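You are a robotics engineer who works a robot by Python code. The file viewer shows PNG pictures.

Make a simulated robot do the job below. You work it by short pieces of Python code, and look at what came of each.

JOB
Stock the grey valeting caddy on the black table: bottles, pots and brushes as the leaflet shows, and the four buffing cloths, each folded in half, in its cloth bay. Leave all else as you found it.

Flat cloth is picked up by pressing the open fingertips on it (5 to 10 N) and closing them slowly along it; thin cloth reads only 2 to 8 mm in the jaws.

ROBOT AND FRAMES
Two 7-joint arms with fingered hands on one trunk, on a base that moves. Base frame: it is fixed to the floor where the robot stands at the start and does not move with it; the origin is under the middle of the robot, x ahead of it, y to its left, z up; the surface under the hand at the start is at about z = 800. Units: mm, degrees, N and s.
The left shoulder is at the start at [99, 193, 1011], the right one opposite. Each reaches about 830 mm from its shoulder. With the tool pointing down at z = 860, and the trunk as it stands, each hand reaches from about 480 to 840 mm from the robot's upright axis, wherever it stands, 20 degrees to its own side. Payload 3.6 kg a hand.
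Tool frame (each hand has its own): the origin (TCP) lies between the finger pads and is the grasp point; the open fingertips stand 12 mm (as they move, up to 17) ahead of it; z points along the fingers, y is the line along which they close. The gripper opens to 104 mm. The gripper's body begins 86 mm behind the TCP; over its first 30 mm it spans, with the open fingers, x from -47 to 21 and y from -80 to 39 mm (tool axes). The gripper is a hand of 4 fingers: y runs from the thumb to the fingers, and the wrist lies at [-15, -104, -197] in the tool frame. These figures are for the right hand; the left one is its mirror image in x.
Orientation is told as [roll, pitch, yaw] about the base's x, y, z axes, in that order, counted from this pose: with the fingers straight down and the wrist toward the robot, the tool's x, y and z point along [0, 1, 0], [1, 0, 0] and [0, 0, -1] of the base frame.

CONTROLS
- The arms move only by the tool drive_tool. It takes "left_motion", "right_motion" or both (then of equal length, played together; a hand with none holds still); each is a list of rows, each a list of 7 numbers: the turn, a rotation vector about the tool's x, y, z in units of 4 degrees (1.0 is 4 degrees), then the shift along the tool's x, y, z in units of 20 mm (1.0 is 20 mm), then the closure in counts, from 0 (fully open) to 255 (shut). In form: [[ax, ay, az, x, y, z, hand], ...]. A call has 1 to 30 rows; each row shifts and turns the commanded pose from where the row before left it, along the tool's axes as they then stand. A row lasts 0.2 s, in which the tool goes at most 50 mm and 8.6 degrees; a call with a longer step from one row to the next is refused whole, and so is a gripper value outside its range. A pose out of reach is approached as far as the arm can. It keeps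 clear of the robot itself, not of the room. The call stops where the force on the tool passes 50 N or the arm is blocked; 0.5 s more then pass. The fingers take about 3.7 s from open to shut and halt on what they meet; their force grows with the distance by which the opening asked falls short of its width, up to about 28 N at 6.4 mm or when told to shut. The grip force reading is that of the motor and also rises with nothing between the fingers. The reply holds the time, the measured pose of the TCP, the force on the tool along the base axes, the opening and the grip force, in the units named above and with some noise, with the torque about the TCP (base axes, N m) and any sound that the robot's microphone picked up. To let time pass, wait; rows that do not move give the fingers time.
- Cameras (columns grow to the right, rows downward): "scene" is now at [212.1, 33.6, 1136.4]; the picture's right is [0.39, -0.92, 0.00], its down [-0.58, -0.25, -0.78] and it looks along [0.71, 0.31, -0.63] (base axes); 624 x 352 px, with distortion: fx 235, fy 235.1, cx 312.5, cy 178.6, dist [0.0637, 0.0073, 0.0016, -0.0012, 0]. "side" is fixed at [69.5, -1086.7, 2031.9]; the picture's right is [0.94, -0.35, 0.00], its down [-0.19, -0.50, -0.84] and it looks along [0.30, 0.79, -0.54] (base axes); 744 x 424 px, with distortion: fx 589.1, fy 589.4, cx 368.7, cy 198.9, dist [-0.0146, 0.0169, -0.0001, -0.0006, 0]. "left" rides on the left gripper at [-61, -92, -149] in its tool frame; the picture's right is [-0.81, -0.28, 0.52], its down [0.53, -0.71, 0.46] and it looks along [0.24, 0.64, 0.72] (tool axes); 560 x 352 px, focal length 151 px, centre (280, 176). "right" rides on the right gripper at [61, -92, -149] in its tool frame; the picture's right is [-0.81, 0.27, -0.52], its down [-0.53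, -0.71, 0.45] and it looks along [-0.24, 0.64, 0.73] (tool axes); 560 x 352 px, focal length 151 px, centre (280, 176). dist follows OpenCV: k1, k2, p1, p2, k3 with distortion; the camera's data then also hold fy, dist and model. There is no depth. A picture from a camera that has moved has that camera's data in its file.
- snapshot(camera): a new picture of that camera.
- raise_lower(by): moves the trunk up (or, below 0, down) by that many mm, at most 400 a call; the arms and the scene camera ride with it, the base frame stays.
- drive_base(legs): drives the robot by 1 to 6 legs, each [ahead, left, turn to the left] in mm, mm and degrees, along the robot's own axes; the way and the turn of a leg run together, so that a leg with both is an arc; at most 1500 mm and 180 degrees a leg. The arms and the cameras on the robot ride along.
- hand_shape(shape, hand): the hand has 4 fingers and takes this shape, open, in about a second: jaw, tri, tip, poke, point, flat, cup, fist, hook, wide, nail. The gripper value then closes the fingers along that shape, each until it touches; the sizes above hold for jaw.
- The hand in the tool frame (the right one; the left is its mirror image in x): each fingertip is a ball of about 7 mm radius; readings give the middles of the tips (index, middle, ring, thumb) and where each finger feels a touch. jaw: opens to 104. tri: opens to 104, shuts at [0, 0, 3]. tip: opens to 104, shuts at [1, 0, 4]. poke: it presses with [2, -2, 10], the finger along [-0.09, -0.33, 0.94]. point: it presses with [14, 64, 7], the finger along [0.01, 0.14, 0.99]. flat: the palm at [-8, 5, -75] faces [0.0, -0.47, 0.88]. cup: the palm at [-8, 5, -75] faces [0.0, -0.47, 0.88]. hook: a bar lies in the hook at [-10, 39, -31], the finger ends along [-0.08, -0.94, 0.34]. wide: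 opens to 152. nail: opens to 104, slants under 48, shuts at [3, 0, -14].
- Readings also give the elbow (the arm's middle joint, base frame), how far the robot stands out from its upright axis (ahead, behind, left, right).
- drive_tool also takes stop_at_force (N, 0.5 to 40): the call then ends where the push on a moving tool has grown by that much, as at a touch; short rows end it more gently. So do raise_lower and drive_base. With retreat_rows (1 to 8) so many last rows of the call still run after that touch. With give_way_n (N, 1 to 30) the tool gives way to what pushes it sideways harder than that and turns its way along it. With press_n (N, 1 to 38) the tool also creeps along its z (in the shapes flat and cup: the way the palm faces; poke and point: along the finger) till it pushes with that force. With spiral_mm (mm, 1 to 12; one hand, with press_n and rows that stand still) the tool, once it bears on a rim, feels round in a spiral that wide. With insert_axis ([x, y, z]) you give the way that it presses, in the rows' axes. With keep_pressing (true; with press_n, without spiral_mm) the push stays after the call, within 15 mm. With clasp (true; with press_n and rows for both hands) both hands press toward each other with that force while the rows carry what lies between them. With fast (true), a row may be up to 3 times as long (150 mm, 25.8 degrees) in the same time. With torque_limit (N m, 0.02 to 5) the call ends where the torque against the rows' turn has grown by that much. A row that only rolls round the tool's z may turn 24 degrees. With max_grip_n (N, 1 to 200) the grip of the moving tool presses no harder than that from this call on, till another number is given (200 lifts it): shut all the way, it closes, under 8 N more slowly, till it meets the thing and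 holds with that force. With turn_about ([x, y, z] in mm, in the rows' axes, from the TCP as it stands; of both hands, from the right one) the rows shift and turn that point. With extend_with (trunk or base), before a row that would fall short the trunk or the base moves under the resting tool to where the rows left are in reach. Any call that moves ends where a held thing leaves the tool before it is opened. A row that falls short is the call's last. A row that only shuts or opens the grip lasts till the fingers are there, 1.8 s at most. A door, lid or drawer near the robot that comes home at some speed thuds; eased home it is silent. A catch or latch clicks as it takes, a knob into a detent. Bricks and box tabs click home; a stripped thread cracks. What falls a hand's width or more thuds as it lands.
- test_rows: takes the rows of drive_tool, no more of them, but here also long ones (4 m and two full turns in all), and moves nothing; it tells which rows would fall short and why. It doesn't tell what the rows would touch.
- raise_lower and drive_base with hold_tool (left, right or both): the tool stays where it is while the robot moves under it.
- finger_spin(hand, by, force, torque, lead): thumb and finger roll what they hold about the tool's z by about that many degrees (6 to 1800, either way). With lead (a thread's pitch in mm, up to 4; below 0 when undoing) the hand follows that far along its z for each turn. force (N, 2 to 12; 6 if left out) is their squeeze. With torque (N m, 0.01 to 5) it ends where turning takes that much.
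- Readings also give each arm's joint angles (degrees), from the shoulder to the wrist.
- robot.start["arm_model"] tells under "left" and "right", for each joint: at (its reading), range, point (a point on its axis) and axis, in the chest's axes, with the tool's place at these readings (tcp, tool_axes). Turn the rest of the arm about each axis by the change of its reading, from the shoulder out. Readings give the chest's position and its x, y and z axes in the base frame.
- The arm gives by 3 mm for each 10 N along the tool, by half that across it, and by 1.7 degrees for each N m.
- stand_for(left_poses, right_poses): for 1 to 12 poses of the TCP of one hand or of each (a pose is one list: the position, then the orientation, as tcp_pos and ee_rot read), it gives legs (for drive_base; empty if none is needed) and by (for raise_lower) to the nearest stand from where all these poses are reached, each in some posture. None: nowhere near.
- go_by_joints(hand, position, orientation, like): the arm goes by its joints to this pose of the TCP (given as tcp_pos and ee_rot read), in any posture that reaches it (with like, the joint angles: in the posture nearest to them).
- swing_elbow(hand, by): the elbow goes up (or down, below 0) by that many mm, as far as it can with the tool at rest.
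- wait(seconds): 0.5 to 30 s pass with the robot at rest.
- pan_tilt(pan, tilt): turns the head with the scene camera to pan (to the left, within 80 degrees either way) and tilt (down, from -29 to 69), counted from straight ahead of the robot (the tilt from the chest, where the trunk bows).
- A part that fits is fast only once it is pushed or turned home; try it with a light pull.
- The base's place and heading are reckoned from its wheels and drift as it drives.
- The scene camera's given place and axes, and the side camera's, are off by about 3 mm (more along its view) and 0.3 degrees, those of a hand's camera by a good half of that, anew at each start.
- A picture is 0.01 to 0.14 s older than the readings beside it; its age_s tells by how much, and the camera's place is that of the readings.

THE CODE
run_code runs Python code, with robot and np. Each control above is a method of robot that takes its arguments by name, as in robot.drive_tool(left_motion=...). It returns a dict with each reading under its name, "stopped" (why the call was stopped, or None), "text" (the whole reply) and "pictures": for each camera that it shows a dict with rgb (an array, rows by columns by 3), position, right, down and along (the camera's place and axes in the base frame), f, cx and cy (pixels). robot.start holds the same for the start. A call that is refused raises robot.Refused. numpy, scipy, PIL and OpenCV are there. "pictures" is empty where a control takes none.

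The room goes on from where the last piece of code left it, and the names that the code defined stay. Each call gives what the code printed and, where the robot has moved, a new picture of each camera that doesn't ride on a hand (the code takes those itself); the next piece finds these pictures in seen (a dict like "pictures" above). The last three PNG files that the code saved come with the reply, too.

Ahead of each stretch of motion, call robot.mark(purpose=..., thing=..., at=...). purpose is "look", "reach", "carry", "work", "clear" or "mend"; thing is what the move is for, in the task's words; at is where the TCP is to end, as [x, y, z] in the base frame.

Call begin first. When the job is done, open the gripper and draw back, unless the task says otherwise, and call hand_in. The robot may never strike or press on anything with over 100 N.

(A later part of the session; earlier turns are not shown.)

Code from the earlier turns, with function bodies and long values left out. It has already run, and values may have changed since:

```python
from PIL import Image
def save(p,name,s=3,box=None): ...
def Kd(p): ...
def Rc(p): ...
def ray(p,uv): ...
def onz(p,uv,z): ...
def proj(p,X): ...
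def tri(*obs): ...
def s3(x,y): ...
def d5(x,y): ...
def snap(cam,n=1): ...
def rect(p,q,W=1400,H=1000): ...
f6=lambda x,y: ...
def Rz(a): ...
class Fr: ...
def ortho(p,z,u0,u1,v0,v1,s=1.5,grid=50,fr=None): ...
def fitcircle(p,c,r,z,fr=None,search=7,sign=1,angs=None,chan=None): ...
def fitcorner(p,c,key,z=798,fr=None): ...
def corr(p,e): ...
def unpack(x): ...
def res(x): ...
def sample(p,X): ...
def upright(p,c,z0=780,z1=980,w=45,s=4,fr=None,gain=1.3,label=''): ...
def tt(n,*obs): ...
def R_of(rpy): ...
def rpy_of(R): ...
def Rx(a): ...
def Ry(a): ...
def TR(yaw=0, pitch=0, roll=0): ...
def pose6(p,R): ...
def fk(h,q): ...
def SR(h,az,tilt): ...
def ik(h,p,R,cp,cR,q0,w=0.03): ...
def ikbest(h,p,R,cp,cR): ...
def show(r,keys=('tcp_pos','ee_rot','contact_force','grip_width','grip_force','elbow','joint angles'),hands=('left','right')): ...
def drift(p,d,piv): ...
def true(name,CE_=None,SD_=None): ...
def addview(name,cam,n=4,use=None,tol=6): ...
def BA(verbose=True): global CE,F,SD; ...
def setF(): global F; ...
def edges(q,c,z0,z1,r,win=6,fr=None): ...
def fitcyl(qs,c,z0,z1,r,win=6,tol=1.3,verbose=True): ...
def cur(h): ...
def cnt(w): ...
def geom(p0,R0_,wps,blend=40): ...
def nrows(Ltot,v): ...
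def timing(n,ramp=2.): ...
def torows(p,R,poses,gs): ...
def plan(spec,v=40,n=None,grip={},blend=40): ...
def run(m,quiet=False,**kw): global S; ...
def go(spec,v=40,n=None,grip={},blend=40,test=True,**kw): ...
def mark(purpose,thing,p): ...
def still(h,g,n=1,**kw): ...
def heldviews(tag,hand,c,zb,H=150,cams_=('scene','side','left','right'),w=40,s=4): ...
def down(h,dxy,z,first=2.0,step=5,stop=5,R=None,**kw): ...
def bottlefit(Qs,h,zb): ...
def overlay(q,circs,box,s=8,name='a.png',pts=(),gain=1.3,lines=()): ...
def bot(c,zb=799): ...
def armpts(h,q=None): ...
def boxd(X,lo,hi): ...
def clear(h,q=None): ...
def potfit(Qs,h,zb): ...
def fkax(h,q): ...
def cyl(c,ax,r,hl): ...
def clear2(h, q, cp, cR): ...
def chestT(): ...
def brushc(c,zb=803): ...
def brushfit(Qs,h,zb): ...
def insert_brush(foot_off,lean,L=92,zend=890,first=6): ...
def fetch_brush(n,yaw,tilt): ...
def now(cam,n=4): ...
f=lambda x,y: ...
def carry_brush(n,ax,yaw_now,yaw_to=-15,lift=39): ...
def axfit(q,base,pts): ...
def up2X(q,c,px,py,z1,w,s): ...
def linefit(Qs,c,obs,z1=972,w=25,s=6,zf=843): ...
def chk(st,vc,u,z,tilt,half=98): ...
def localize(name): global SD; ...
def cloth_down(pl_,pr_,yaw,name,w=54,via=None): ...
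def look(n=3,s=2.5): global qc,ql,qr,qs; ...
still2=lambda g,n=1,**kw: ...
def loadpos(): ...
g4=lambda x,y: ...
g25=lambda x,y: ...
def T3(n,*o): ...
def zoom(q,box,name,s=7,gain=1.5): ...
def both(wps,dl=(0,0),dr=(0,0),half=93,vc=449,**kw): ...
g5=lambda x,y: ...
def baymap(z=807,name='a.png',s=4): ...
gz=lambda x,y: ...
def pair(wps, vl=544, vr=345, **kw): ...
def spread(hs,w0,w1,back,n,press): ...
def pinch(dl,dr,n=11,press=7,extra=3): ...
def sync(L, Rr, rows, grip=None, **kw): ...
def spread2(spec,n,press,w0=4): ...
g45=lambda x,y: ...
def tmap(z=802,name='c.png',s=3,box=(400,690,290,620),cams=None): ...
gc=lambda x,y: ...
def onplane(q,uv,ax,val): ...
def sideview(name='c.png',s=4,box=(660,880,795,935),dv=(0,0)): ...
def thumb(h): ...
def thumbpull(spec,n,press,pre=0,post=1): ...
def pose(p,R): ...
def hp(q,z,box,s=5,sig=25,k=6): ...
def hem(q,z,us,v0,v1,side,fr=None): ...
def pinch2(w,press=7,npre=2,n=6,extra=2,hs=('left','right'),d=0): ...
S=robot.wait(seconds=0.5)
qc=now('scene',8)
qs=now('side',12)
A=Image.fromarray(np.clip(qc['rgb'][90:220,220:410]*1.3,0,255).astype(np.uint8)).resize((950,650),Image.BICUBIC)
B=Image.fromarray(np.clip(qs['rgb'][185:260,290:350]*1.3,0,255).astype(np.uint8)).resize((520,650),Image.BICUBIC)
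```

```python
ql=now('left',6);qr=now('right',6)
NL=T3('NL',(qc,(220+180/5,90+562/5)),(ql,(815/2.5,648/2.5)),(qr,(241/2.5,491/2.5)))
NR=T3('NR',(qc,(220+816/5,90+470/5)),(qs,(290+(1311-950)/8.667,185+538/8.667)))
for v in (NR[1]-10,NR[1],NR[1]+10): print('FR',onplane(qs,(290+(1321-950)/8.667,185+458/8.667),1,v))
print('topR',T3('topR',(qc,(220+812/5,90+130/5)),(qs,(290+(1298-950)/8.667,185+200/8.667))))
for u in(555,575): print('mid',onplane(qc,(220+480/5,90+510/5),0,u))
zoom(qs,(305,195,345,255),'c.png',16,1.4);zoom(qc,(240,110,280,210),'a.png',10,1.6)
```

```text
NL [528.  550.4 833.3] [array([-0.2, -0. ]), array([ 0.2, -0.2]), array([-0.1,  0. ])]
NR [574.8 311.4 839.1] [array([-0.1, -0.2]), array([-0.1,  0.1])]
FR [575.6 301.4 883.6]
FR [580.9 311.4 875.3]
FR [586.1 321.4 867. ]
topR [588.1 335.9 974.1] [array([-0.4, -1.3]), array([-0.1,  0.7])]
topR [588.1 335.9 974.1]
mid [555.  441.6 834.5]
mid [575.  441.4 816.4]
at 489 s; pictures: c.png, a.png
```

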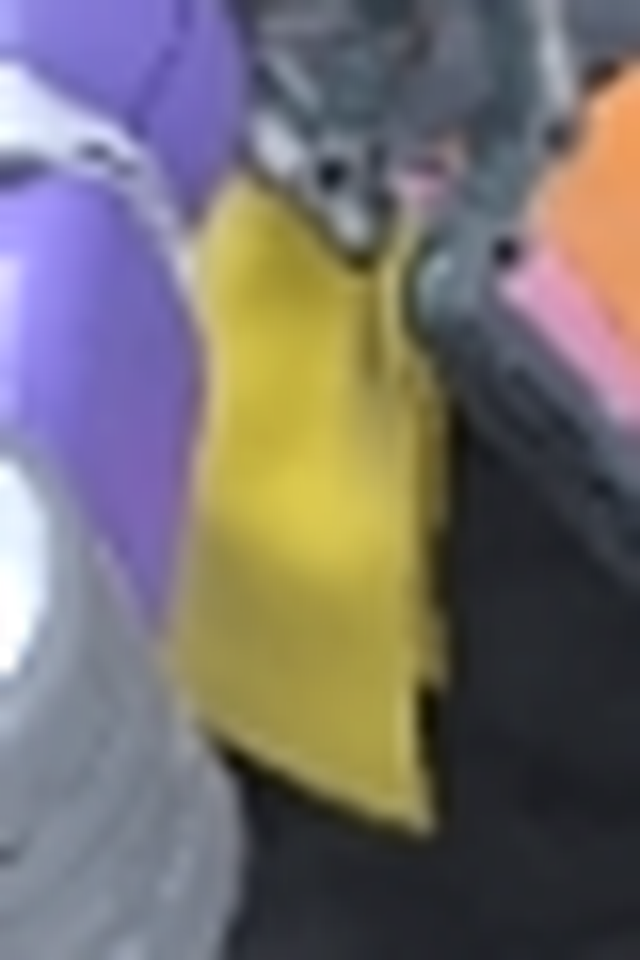

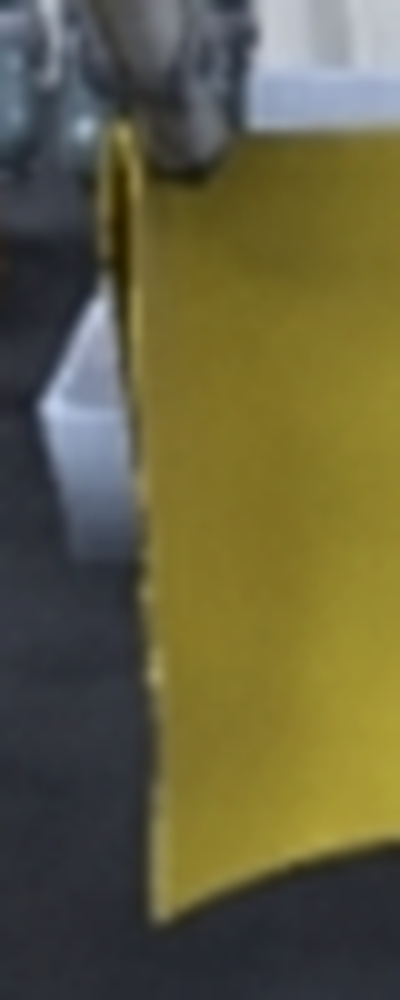

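```python
mark('carry','yellow buffing cloth',(795,546,838))
sync([((650,544,984),10),((700,546,985),20),((700,546,945),20)],[((650,361,982),0),((697,363,983),0),((697,363,943),0)],[4,4,4])
look()
qc=now('scene',8);qs=now('side',12)
A=Image.fromarray(np.clip(qc['rgb'][60:190,220:410]*1.3,0,255).astype(np.uint8)).resize((950,650),Image.BICUBIC)
B=Image.fromarray(np.clip(qs['rgb'][175:250,325:385]*1.3,0,255).astype(np.uint8)).resize((520,650),Image.BICUBIC)
Image.fromarray(np.hstack([A,B])).save('c.png')
```

```text
t 492.1 stopped: None
  left T [700.2 546.6 945.5] rpy [  0.1 -19.9  -0. ] F [-0.9 -1.8  0.2] w 4.6 g 27.6 elb [ 371.  795. 1046.] q [133.  35. -84.  96.  46. -72.  65.]
  right T [697.6 362.7 943.4] rpy [0.  0.  0.1] F [-0.2  1.3 -0.2] w 5.5 g 28.3 elb [ 394.  148. 1076.] q [ 139.   25.  -85.   75. -111.   78. -129.]
    left joints allow a turn about the tool's z of : [110.0, -50.0]
    right joints allow a turn about the tool's z of : [70.0, -30.0]
at 492 s; pictures: scene, side, a.png, b.png, c.png
```

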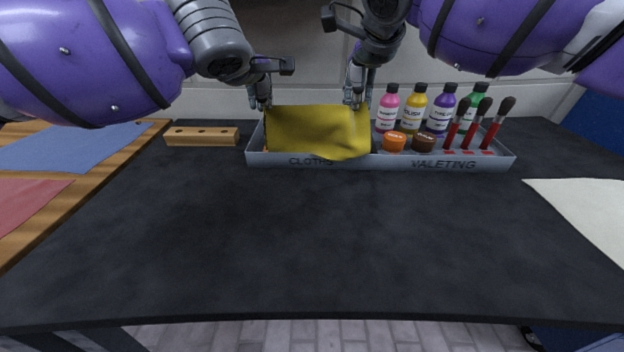

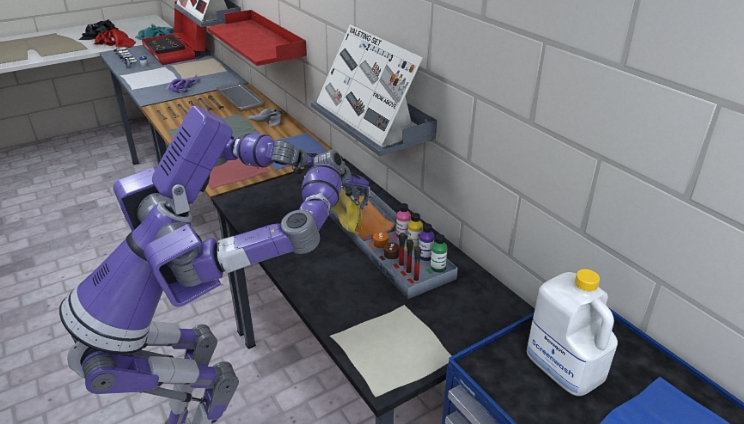

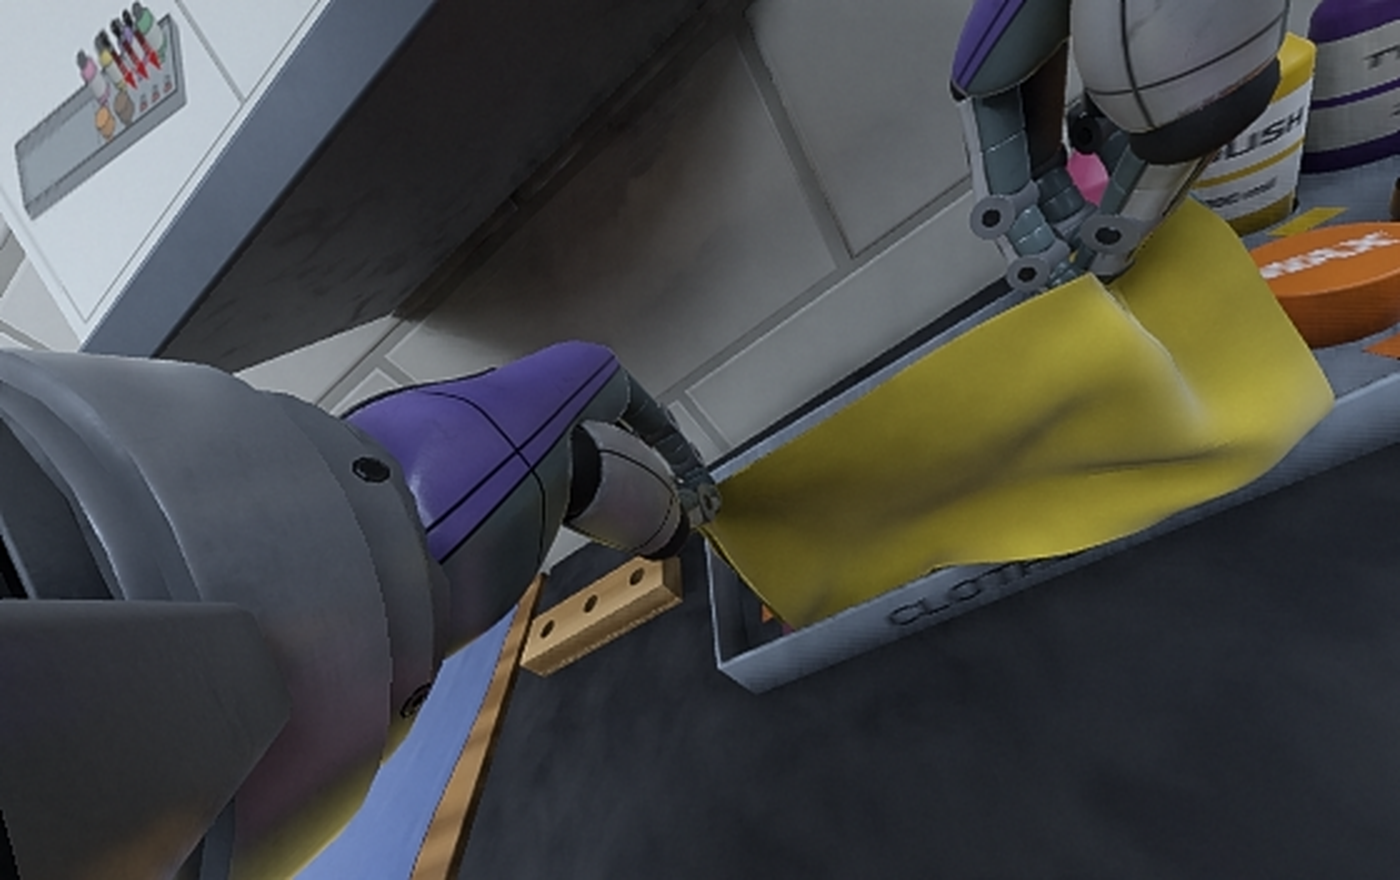

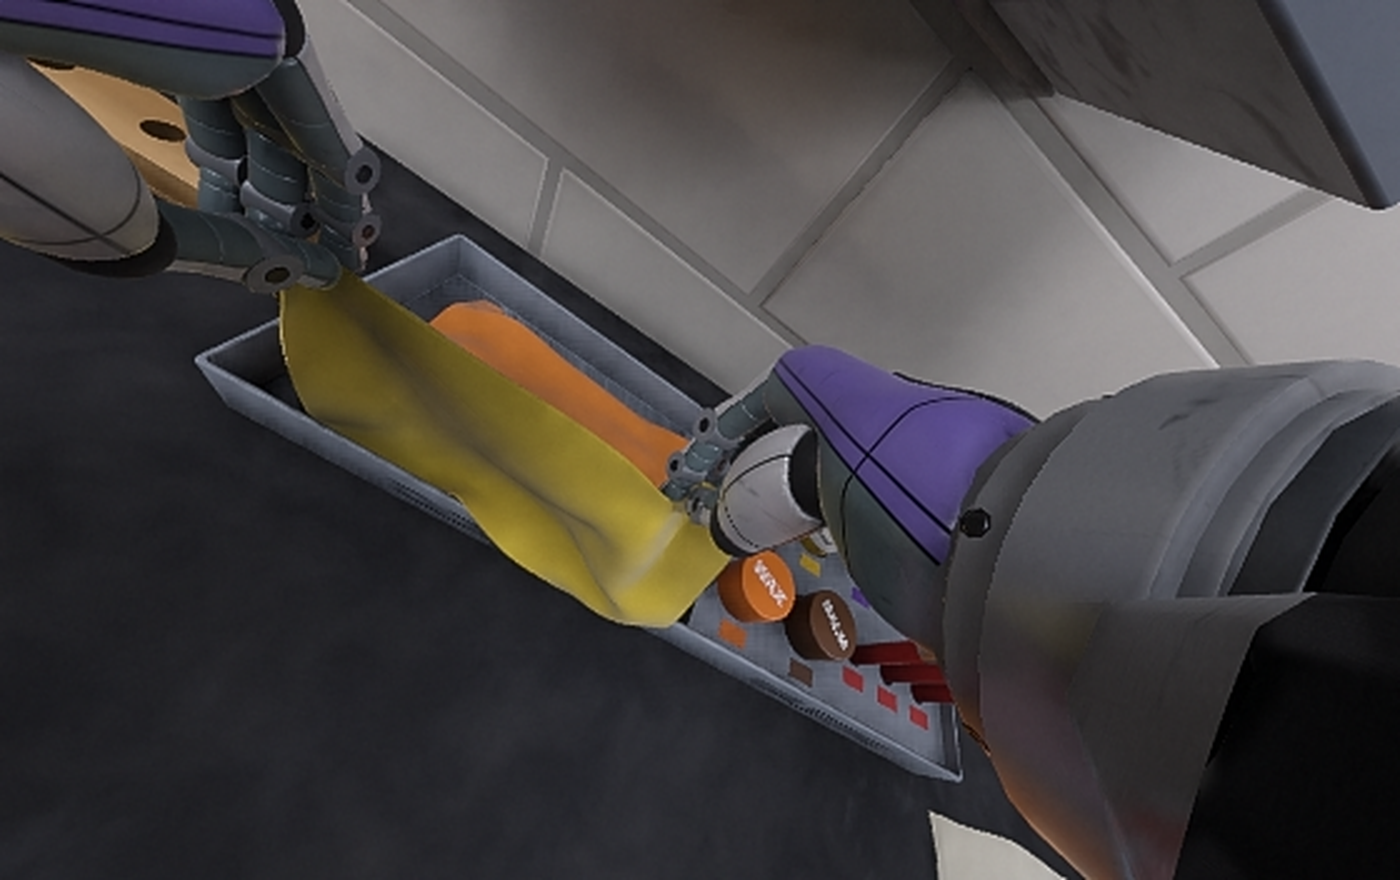

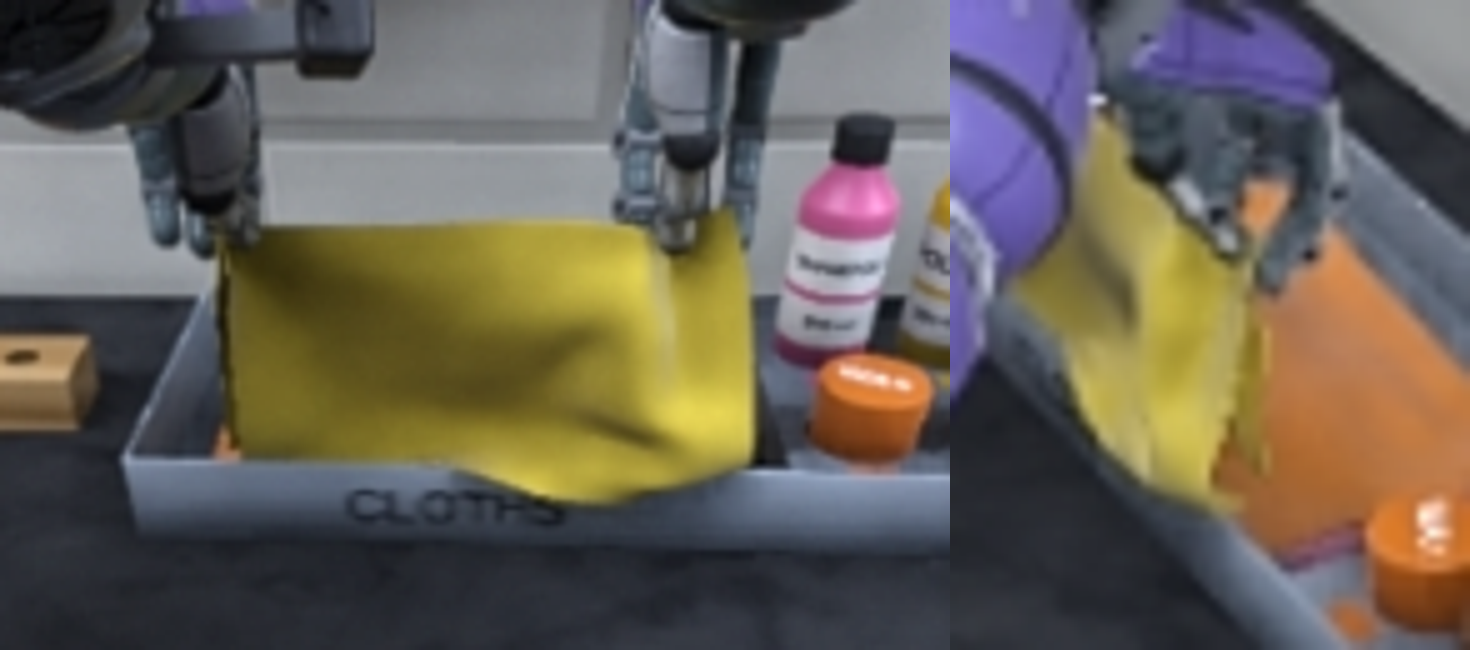

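```python
sync([((706,546,916),18),((765,546,860),12),((806,546,846),9)],[((704,363,914),1),((765,363,858),5),((806,363,846),8)],[4,7,6])
look();baymap(814,'c.png',3)
```

```text
t 496.0 stopped: None
  left T [806.2 545.7 846.2] rpy [-0.1 -9.2 -0.1] F [-1.  -1.6  0.2] w 4.6 g 28.2 elb [ 411.  688. 1009.] q [126.  14. -83.  46.  57. -55.  40.]
  right T [806.3 363.2 846.6] rpy [-0.  -8.1 -0.1] F [-0.3  0.8 -0.4] w 5.5 g 27.8 elb [ 417.  218. 1018.] q [ 128.   12.  -88.   44. -119.   55. -139.]
    left joints allow a turn about the tool's z of : [30.0, -40.0]
    right joints allow a turn about the tool's z of : [30.0, -20.0]
at 496 s; pictures: scene, side, a.png, b.png, c.png
```

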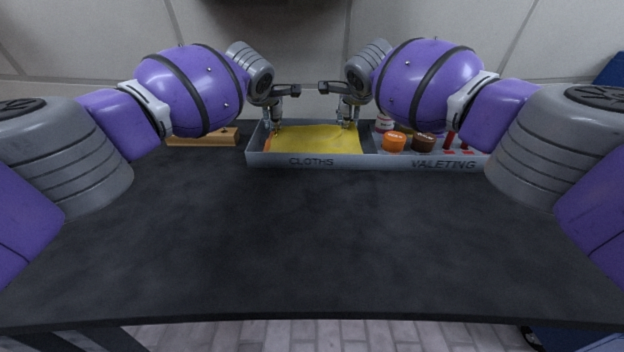

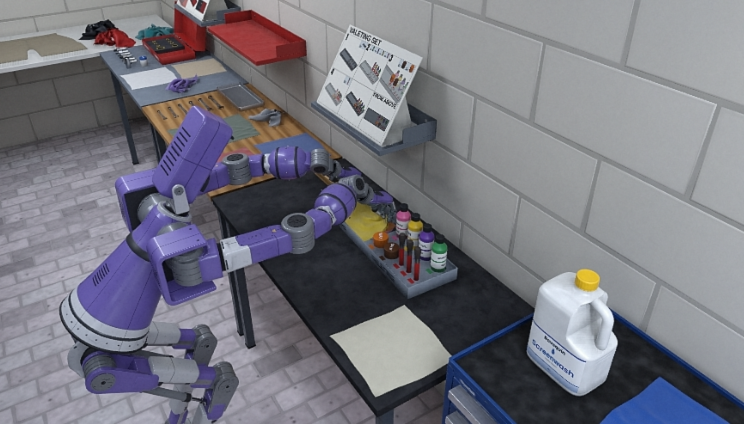

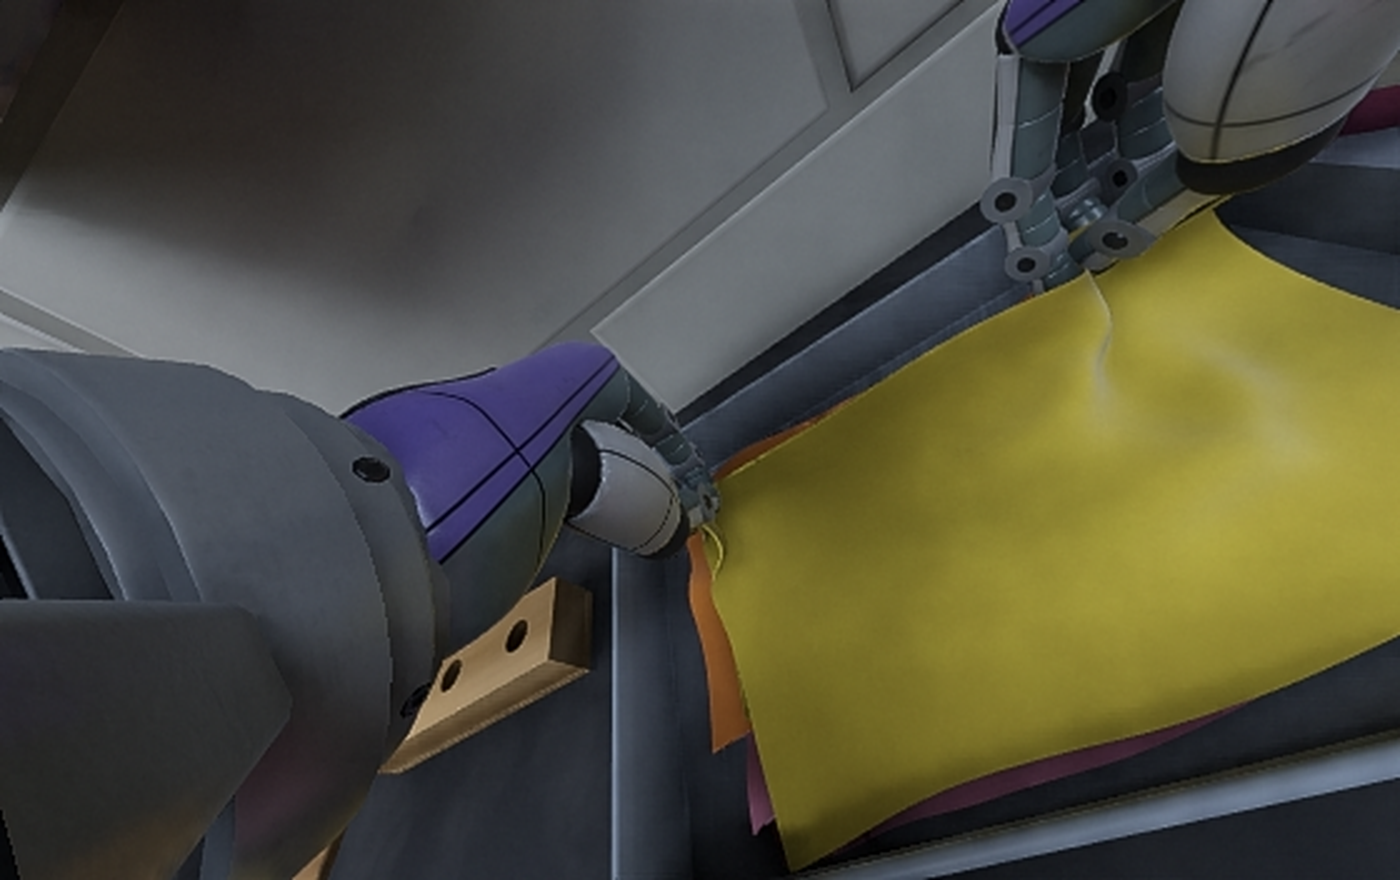

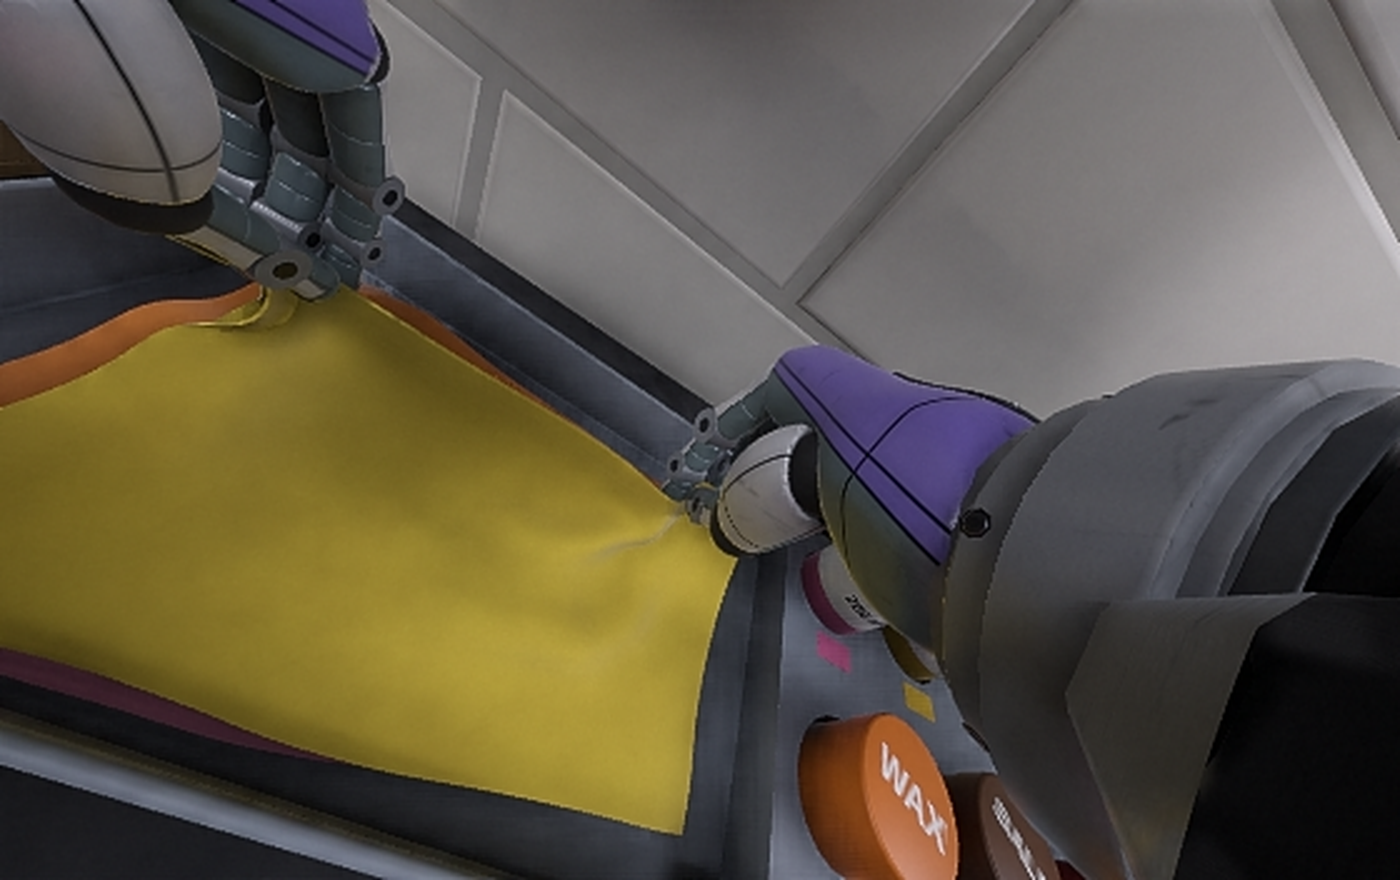

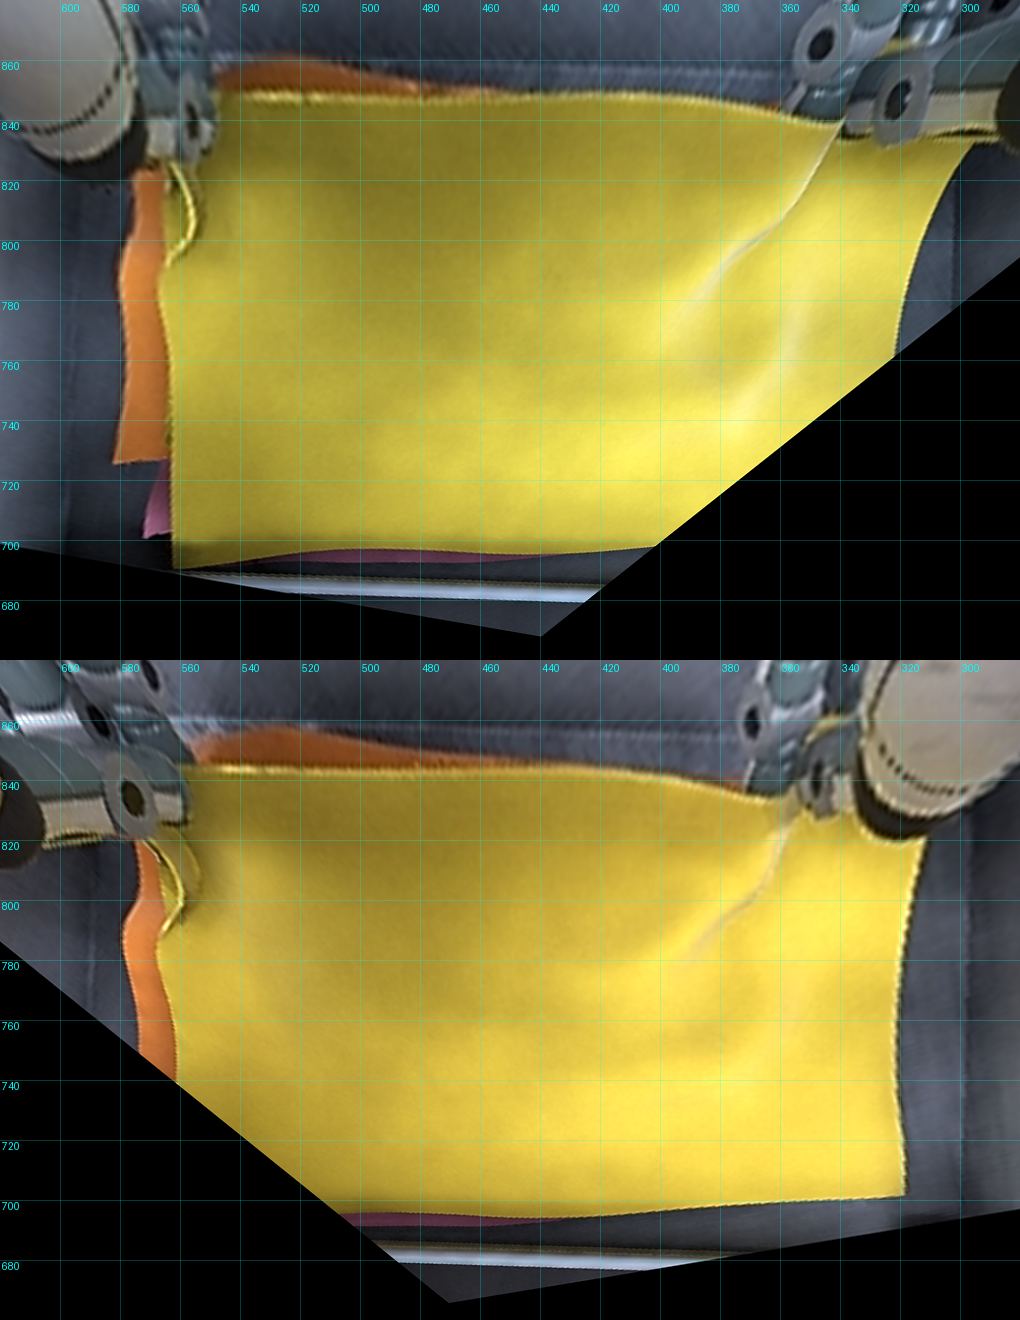

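```python
mark('clear','yellow buffing cloth',(735,546,925))
sync([((809,546,838),9),((809,546,837),9),((808,546,844),9),((785,546,890),7),((735,546,925),4)],
     [((809,361,839),9),((809,361,838),9),((808,361,845),9),((785,358,890),7),((735,350,925),4)],[2,4,4,4,4],
     grip={h:([0,2,8,10,18],[255,255,cnt(24),cnt(24),cnt(45)]) for h in('left','right')})
look();baymap(818,'c.png',3)
```

```text
t 501.0 stopped: None
  left T [735.1 545.9 925.1] rpy [-0.  -4.2  0.3] F [-0.5 -0.4  0.3] w 44.1 g 0.2 elb [ 397.  738. 1052.] q [134.  24. -82.  68.  62. -73.  46.]
  right T [734.5 349.  924.4] rpy [-0.  -4.2 -0.2] F [-0.2 -0.5 -0.5] w 43.5 g 0.1 elb [ 397.  151. 1062.] q [ 136.   25.  -86.   69. -115.   71. -132.]
    left joints allow a turn about the tool's z of : [60.0, -60.0]
    right joints allow a turn about the tool's z of : [60.0, -20.0]
at 501 s; pictures: scene, side, a.png, b.png, c.png
```

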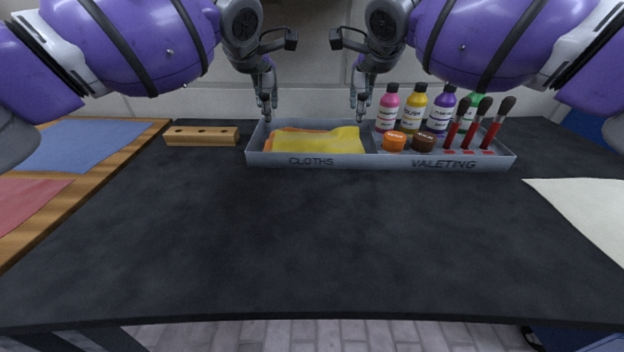

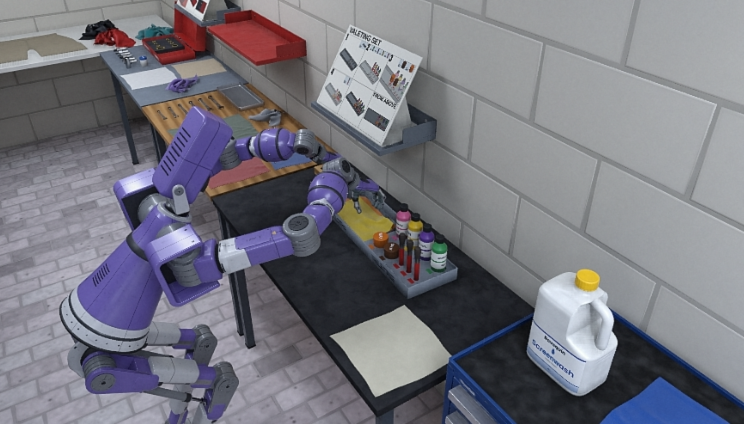

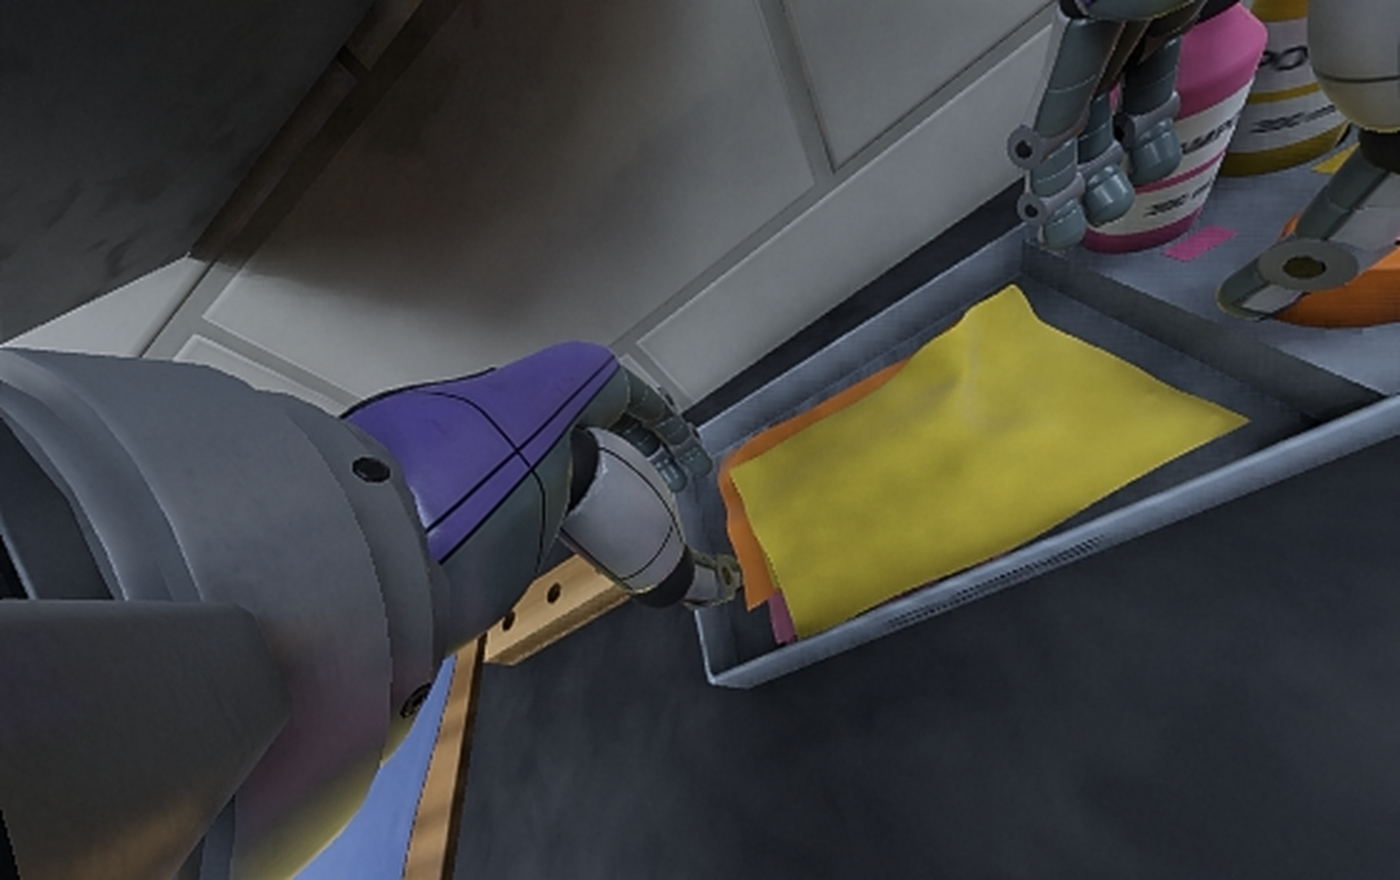

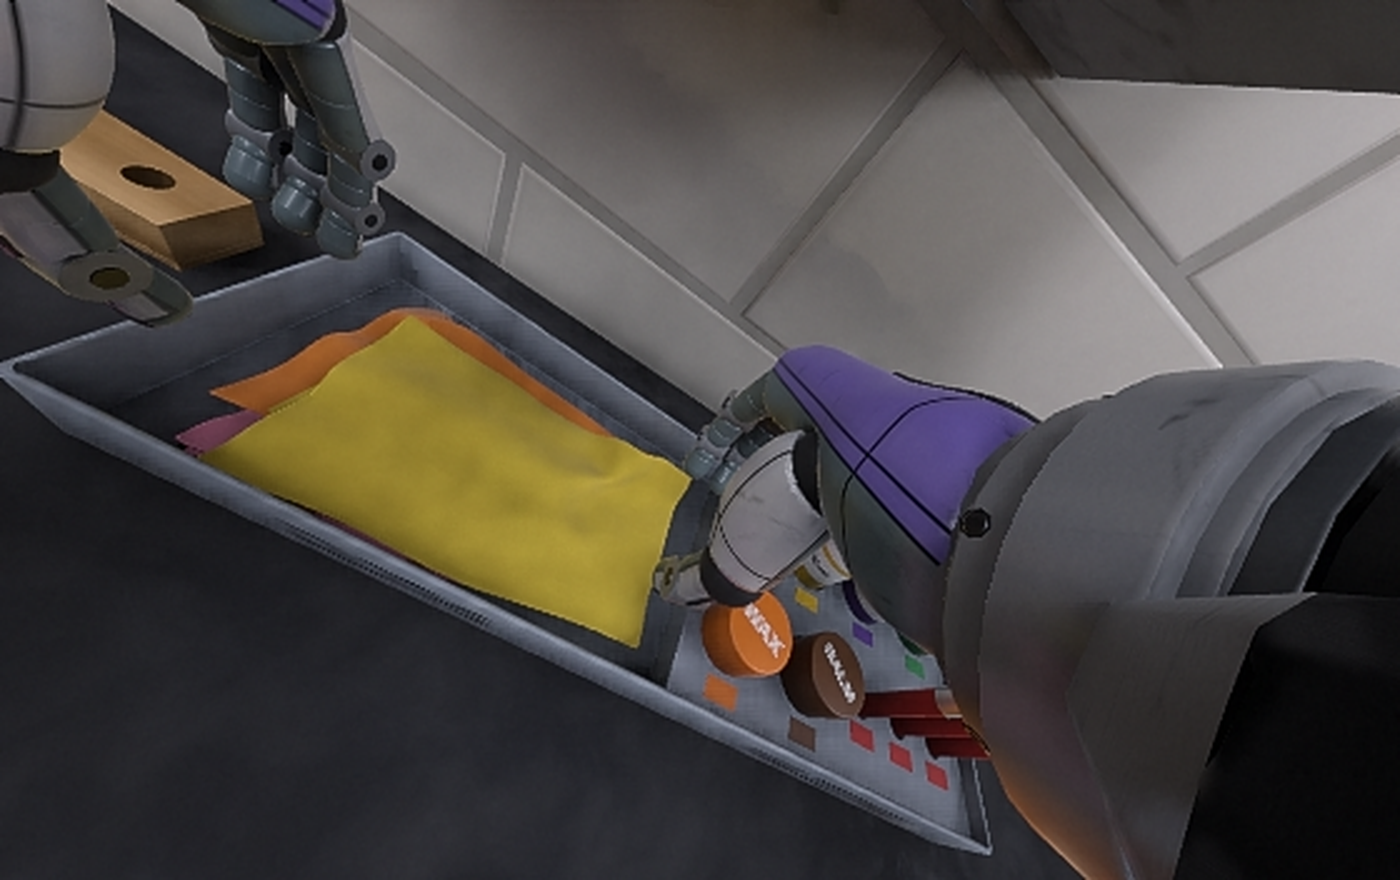

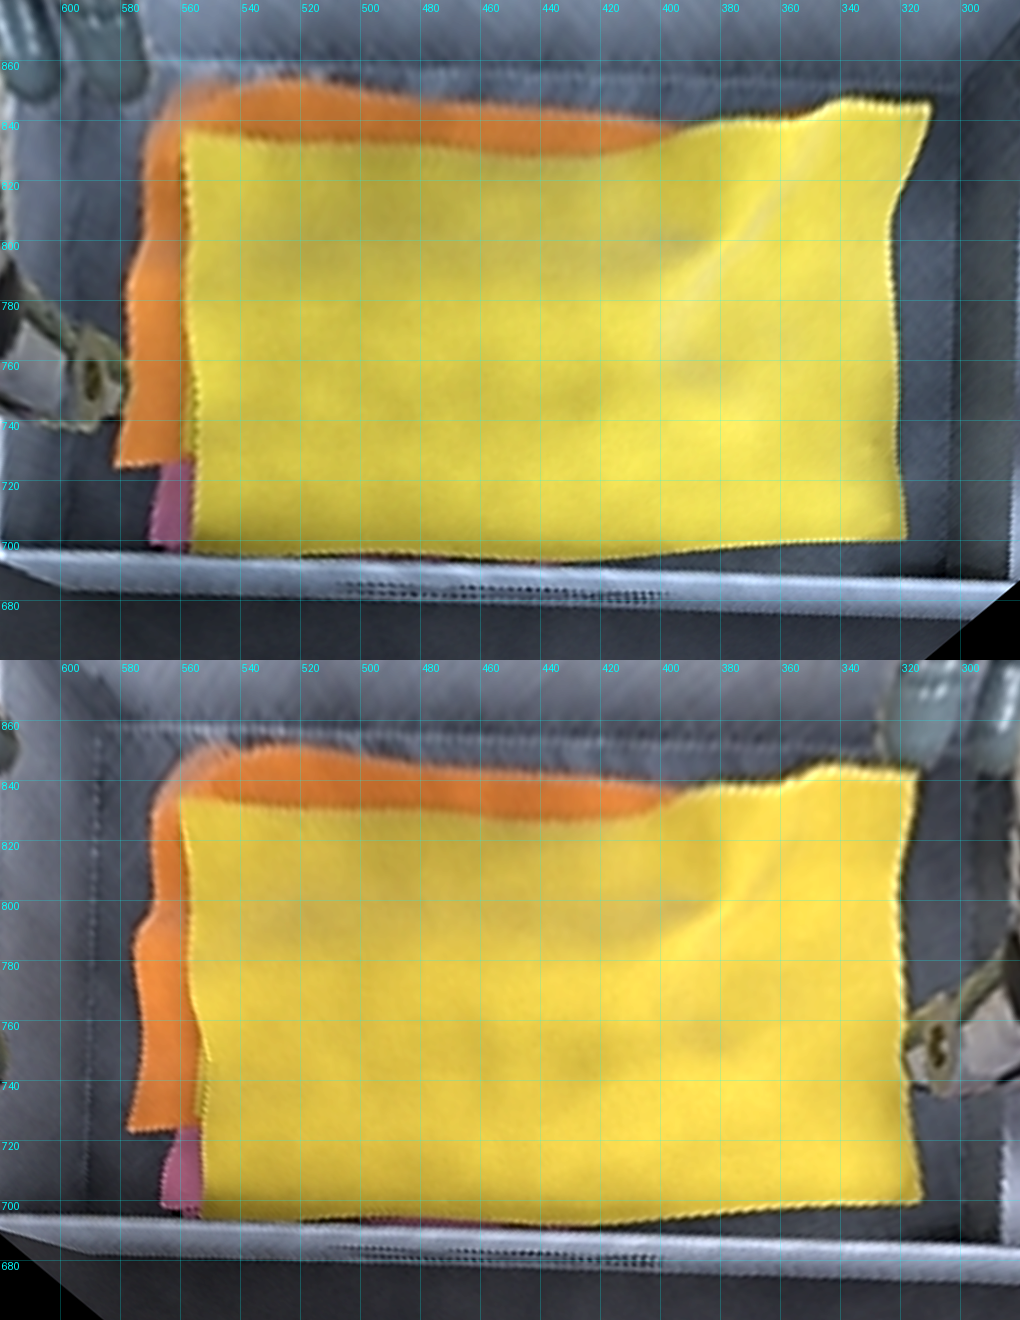

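```python
mark('work','yellow buffing cloth',(797,529,828))
sync([((762,532,870),1),((768,530,834),0)],[((762,347,870),1),((768,347,834),0)],[4,4],grip={'left':cnt(40),'right':cnt(40)})
rows=[[0,0,0,0,0,0,cnt(41+i*1.0)] for i in range(4)]
run({'left_motion':rows,'right_motion':rows},press_n=2.5)
loadpos()
look();baymap(818,'c.png',3)
```

```text
t 503.1 stopped: None
  left T [767.4 530.2 833.4] rpy [-0.   0.4 -0.2] F [-0.8 -0.5  0.1] w 39.4 g 0.0 elb [ 412.  686. 1012.] q [126.  14. -84.  49.  63. -65.  39.]
  right T [767.9 347.1 834.4] rpy [0.  0.2 0.3] F [-0.1 -0.4 -0.1] w 40.6 g 0.1 elb [ 412.  189. 1019.] q [ 128.   18.  -88.   52. -114.   63. -140.]
    left joints allow a turn about the tool's z of : [40.0, -40.0]
    right joints allow a turn about the tool's z of : [40.0, -20.0]
t 504.2 stopped: None
  left T [767.4 530.  830.1] rpy [-0.   0.4 -0.2] F [-0.9 -0.6  0.4] w 44.4 g 0.0 elb [ 412.  687. 1011.] q [126.  14. -84.  49.  63. -64.  39.]
  right T [767.9 347.1 829.6] rpy [0.  0.2 0.3] F [-0.3 -0.  -0.4] w 43.2 g 0.0 elb [ 412.  189. 1017.] q [ 128.   18.  -88.   52. -114.   63. -140.]
    left_mean force : [-0.75, -0.66, 0.43]
    right_mean force : [-0.07, -0.28, -0.19]
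    left joints allow a turn about the tool's z of : [40.0, -40.0]
    right joints allow a turn about the tool's z of : [40.0, -20.0]
left load at du 260 dv 279 [[-6.0, 29.5, 3.6], [11.2, 29.7, 4.7], [28.0, 29.6, 1.0], [-0.1, -29.5, 3.0]] None
right load at du -250 dv 25 [[5.9, 29.2, 3.2], [-11.2, 29.0, 4.0], [-27.6, 28.6, 0.6], [-0.8, -30.4, 3.5]] None
at 504 s; pictures: scene, side, a.png, b.png, c.png
```

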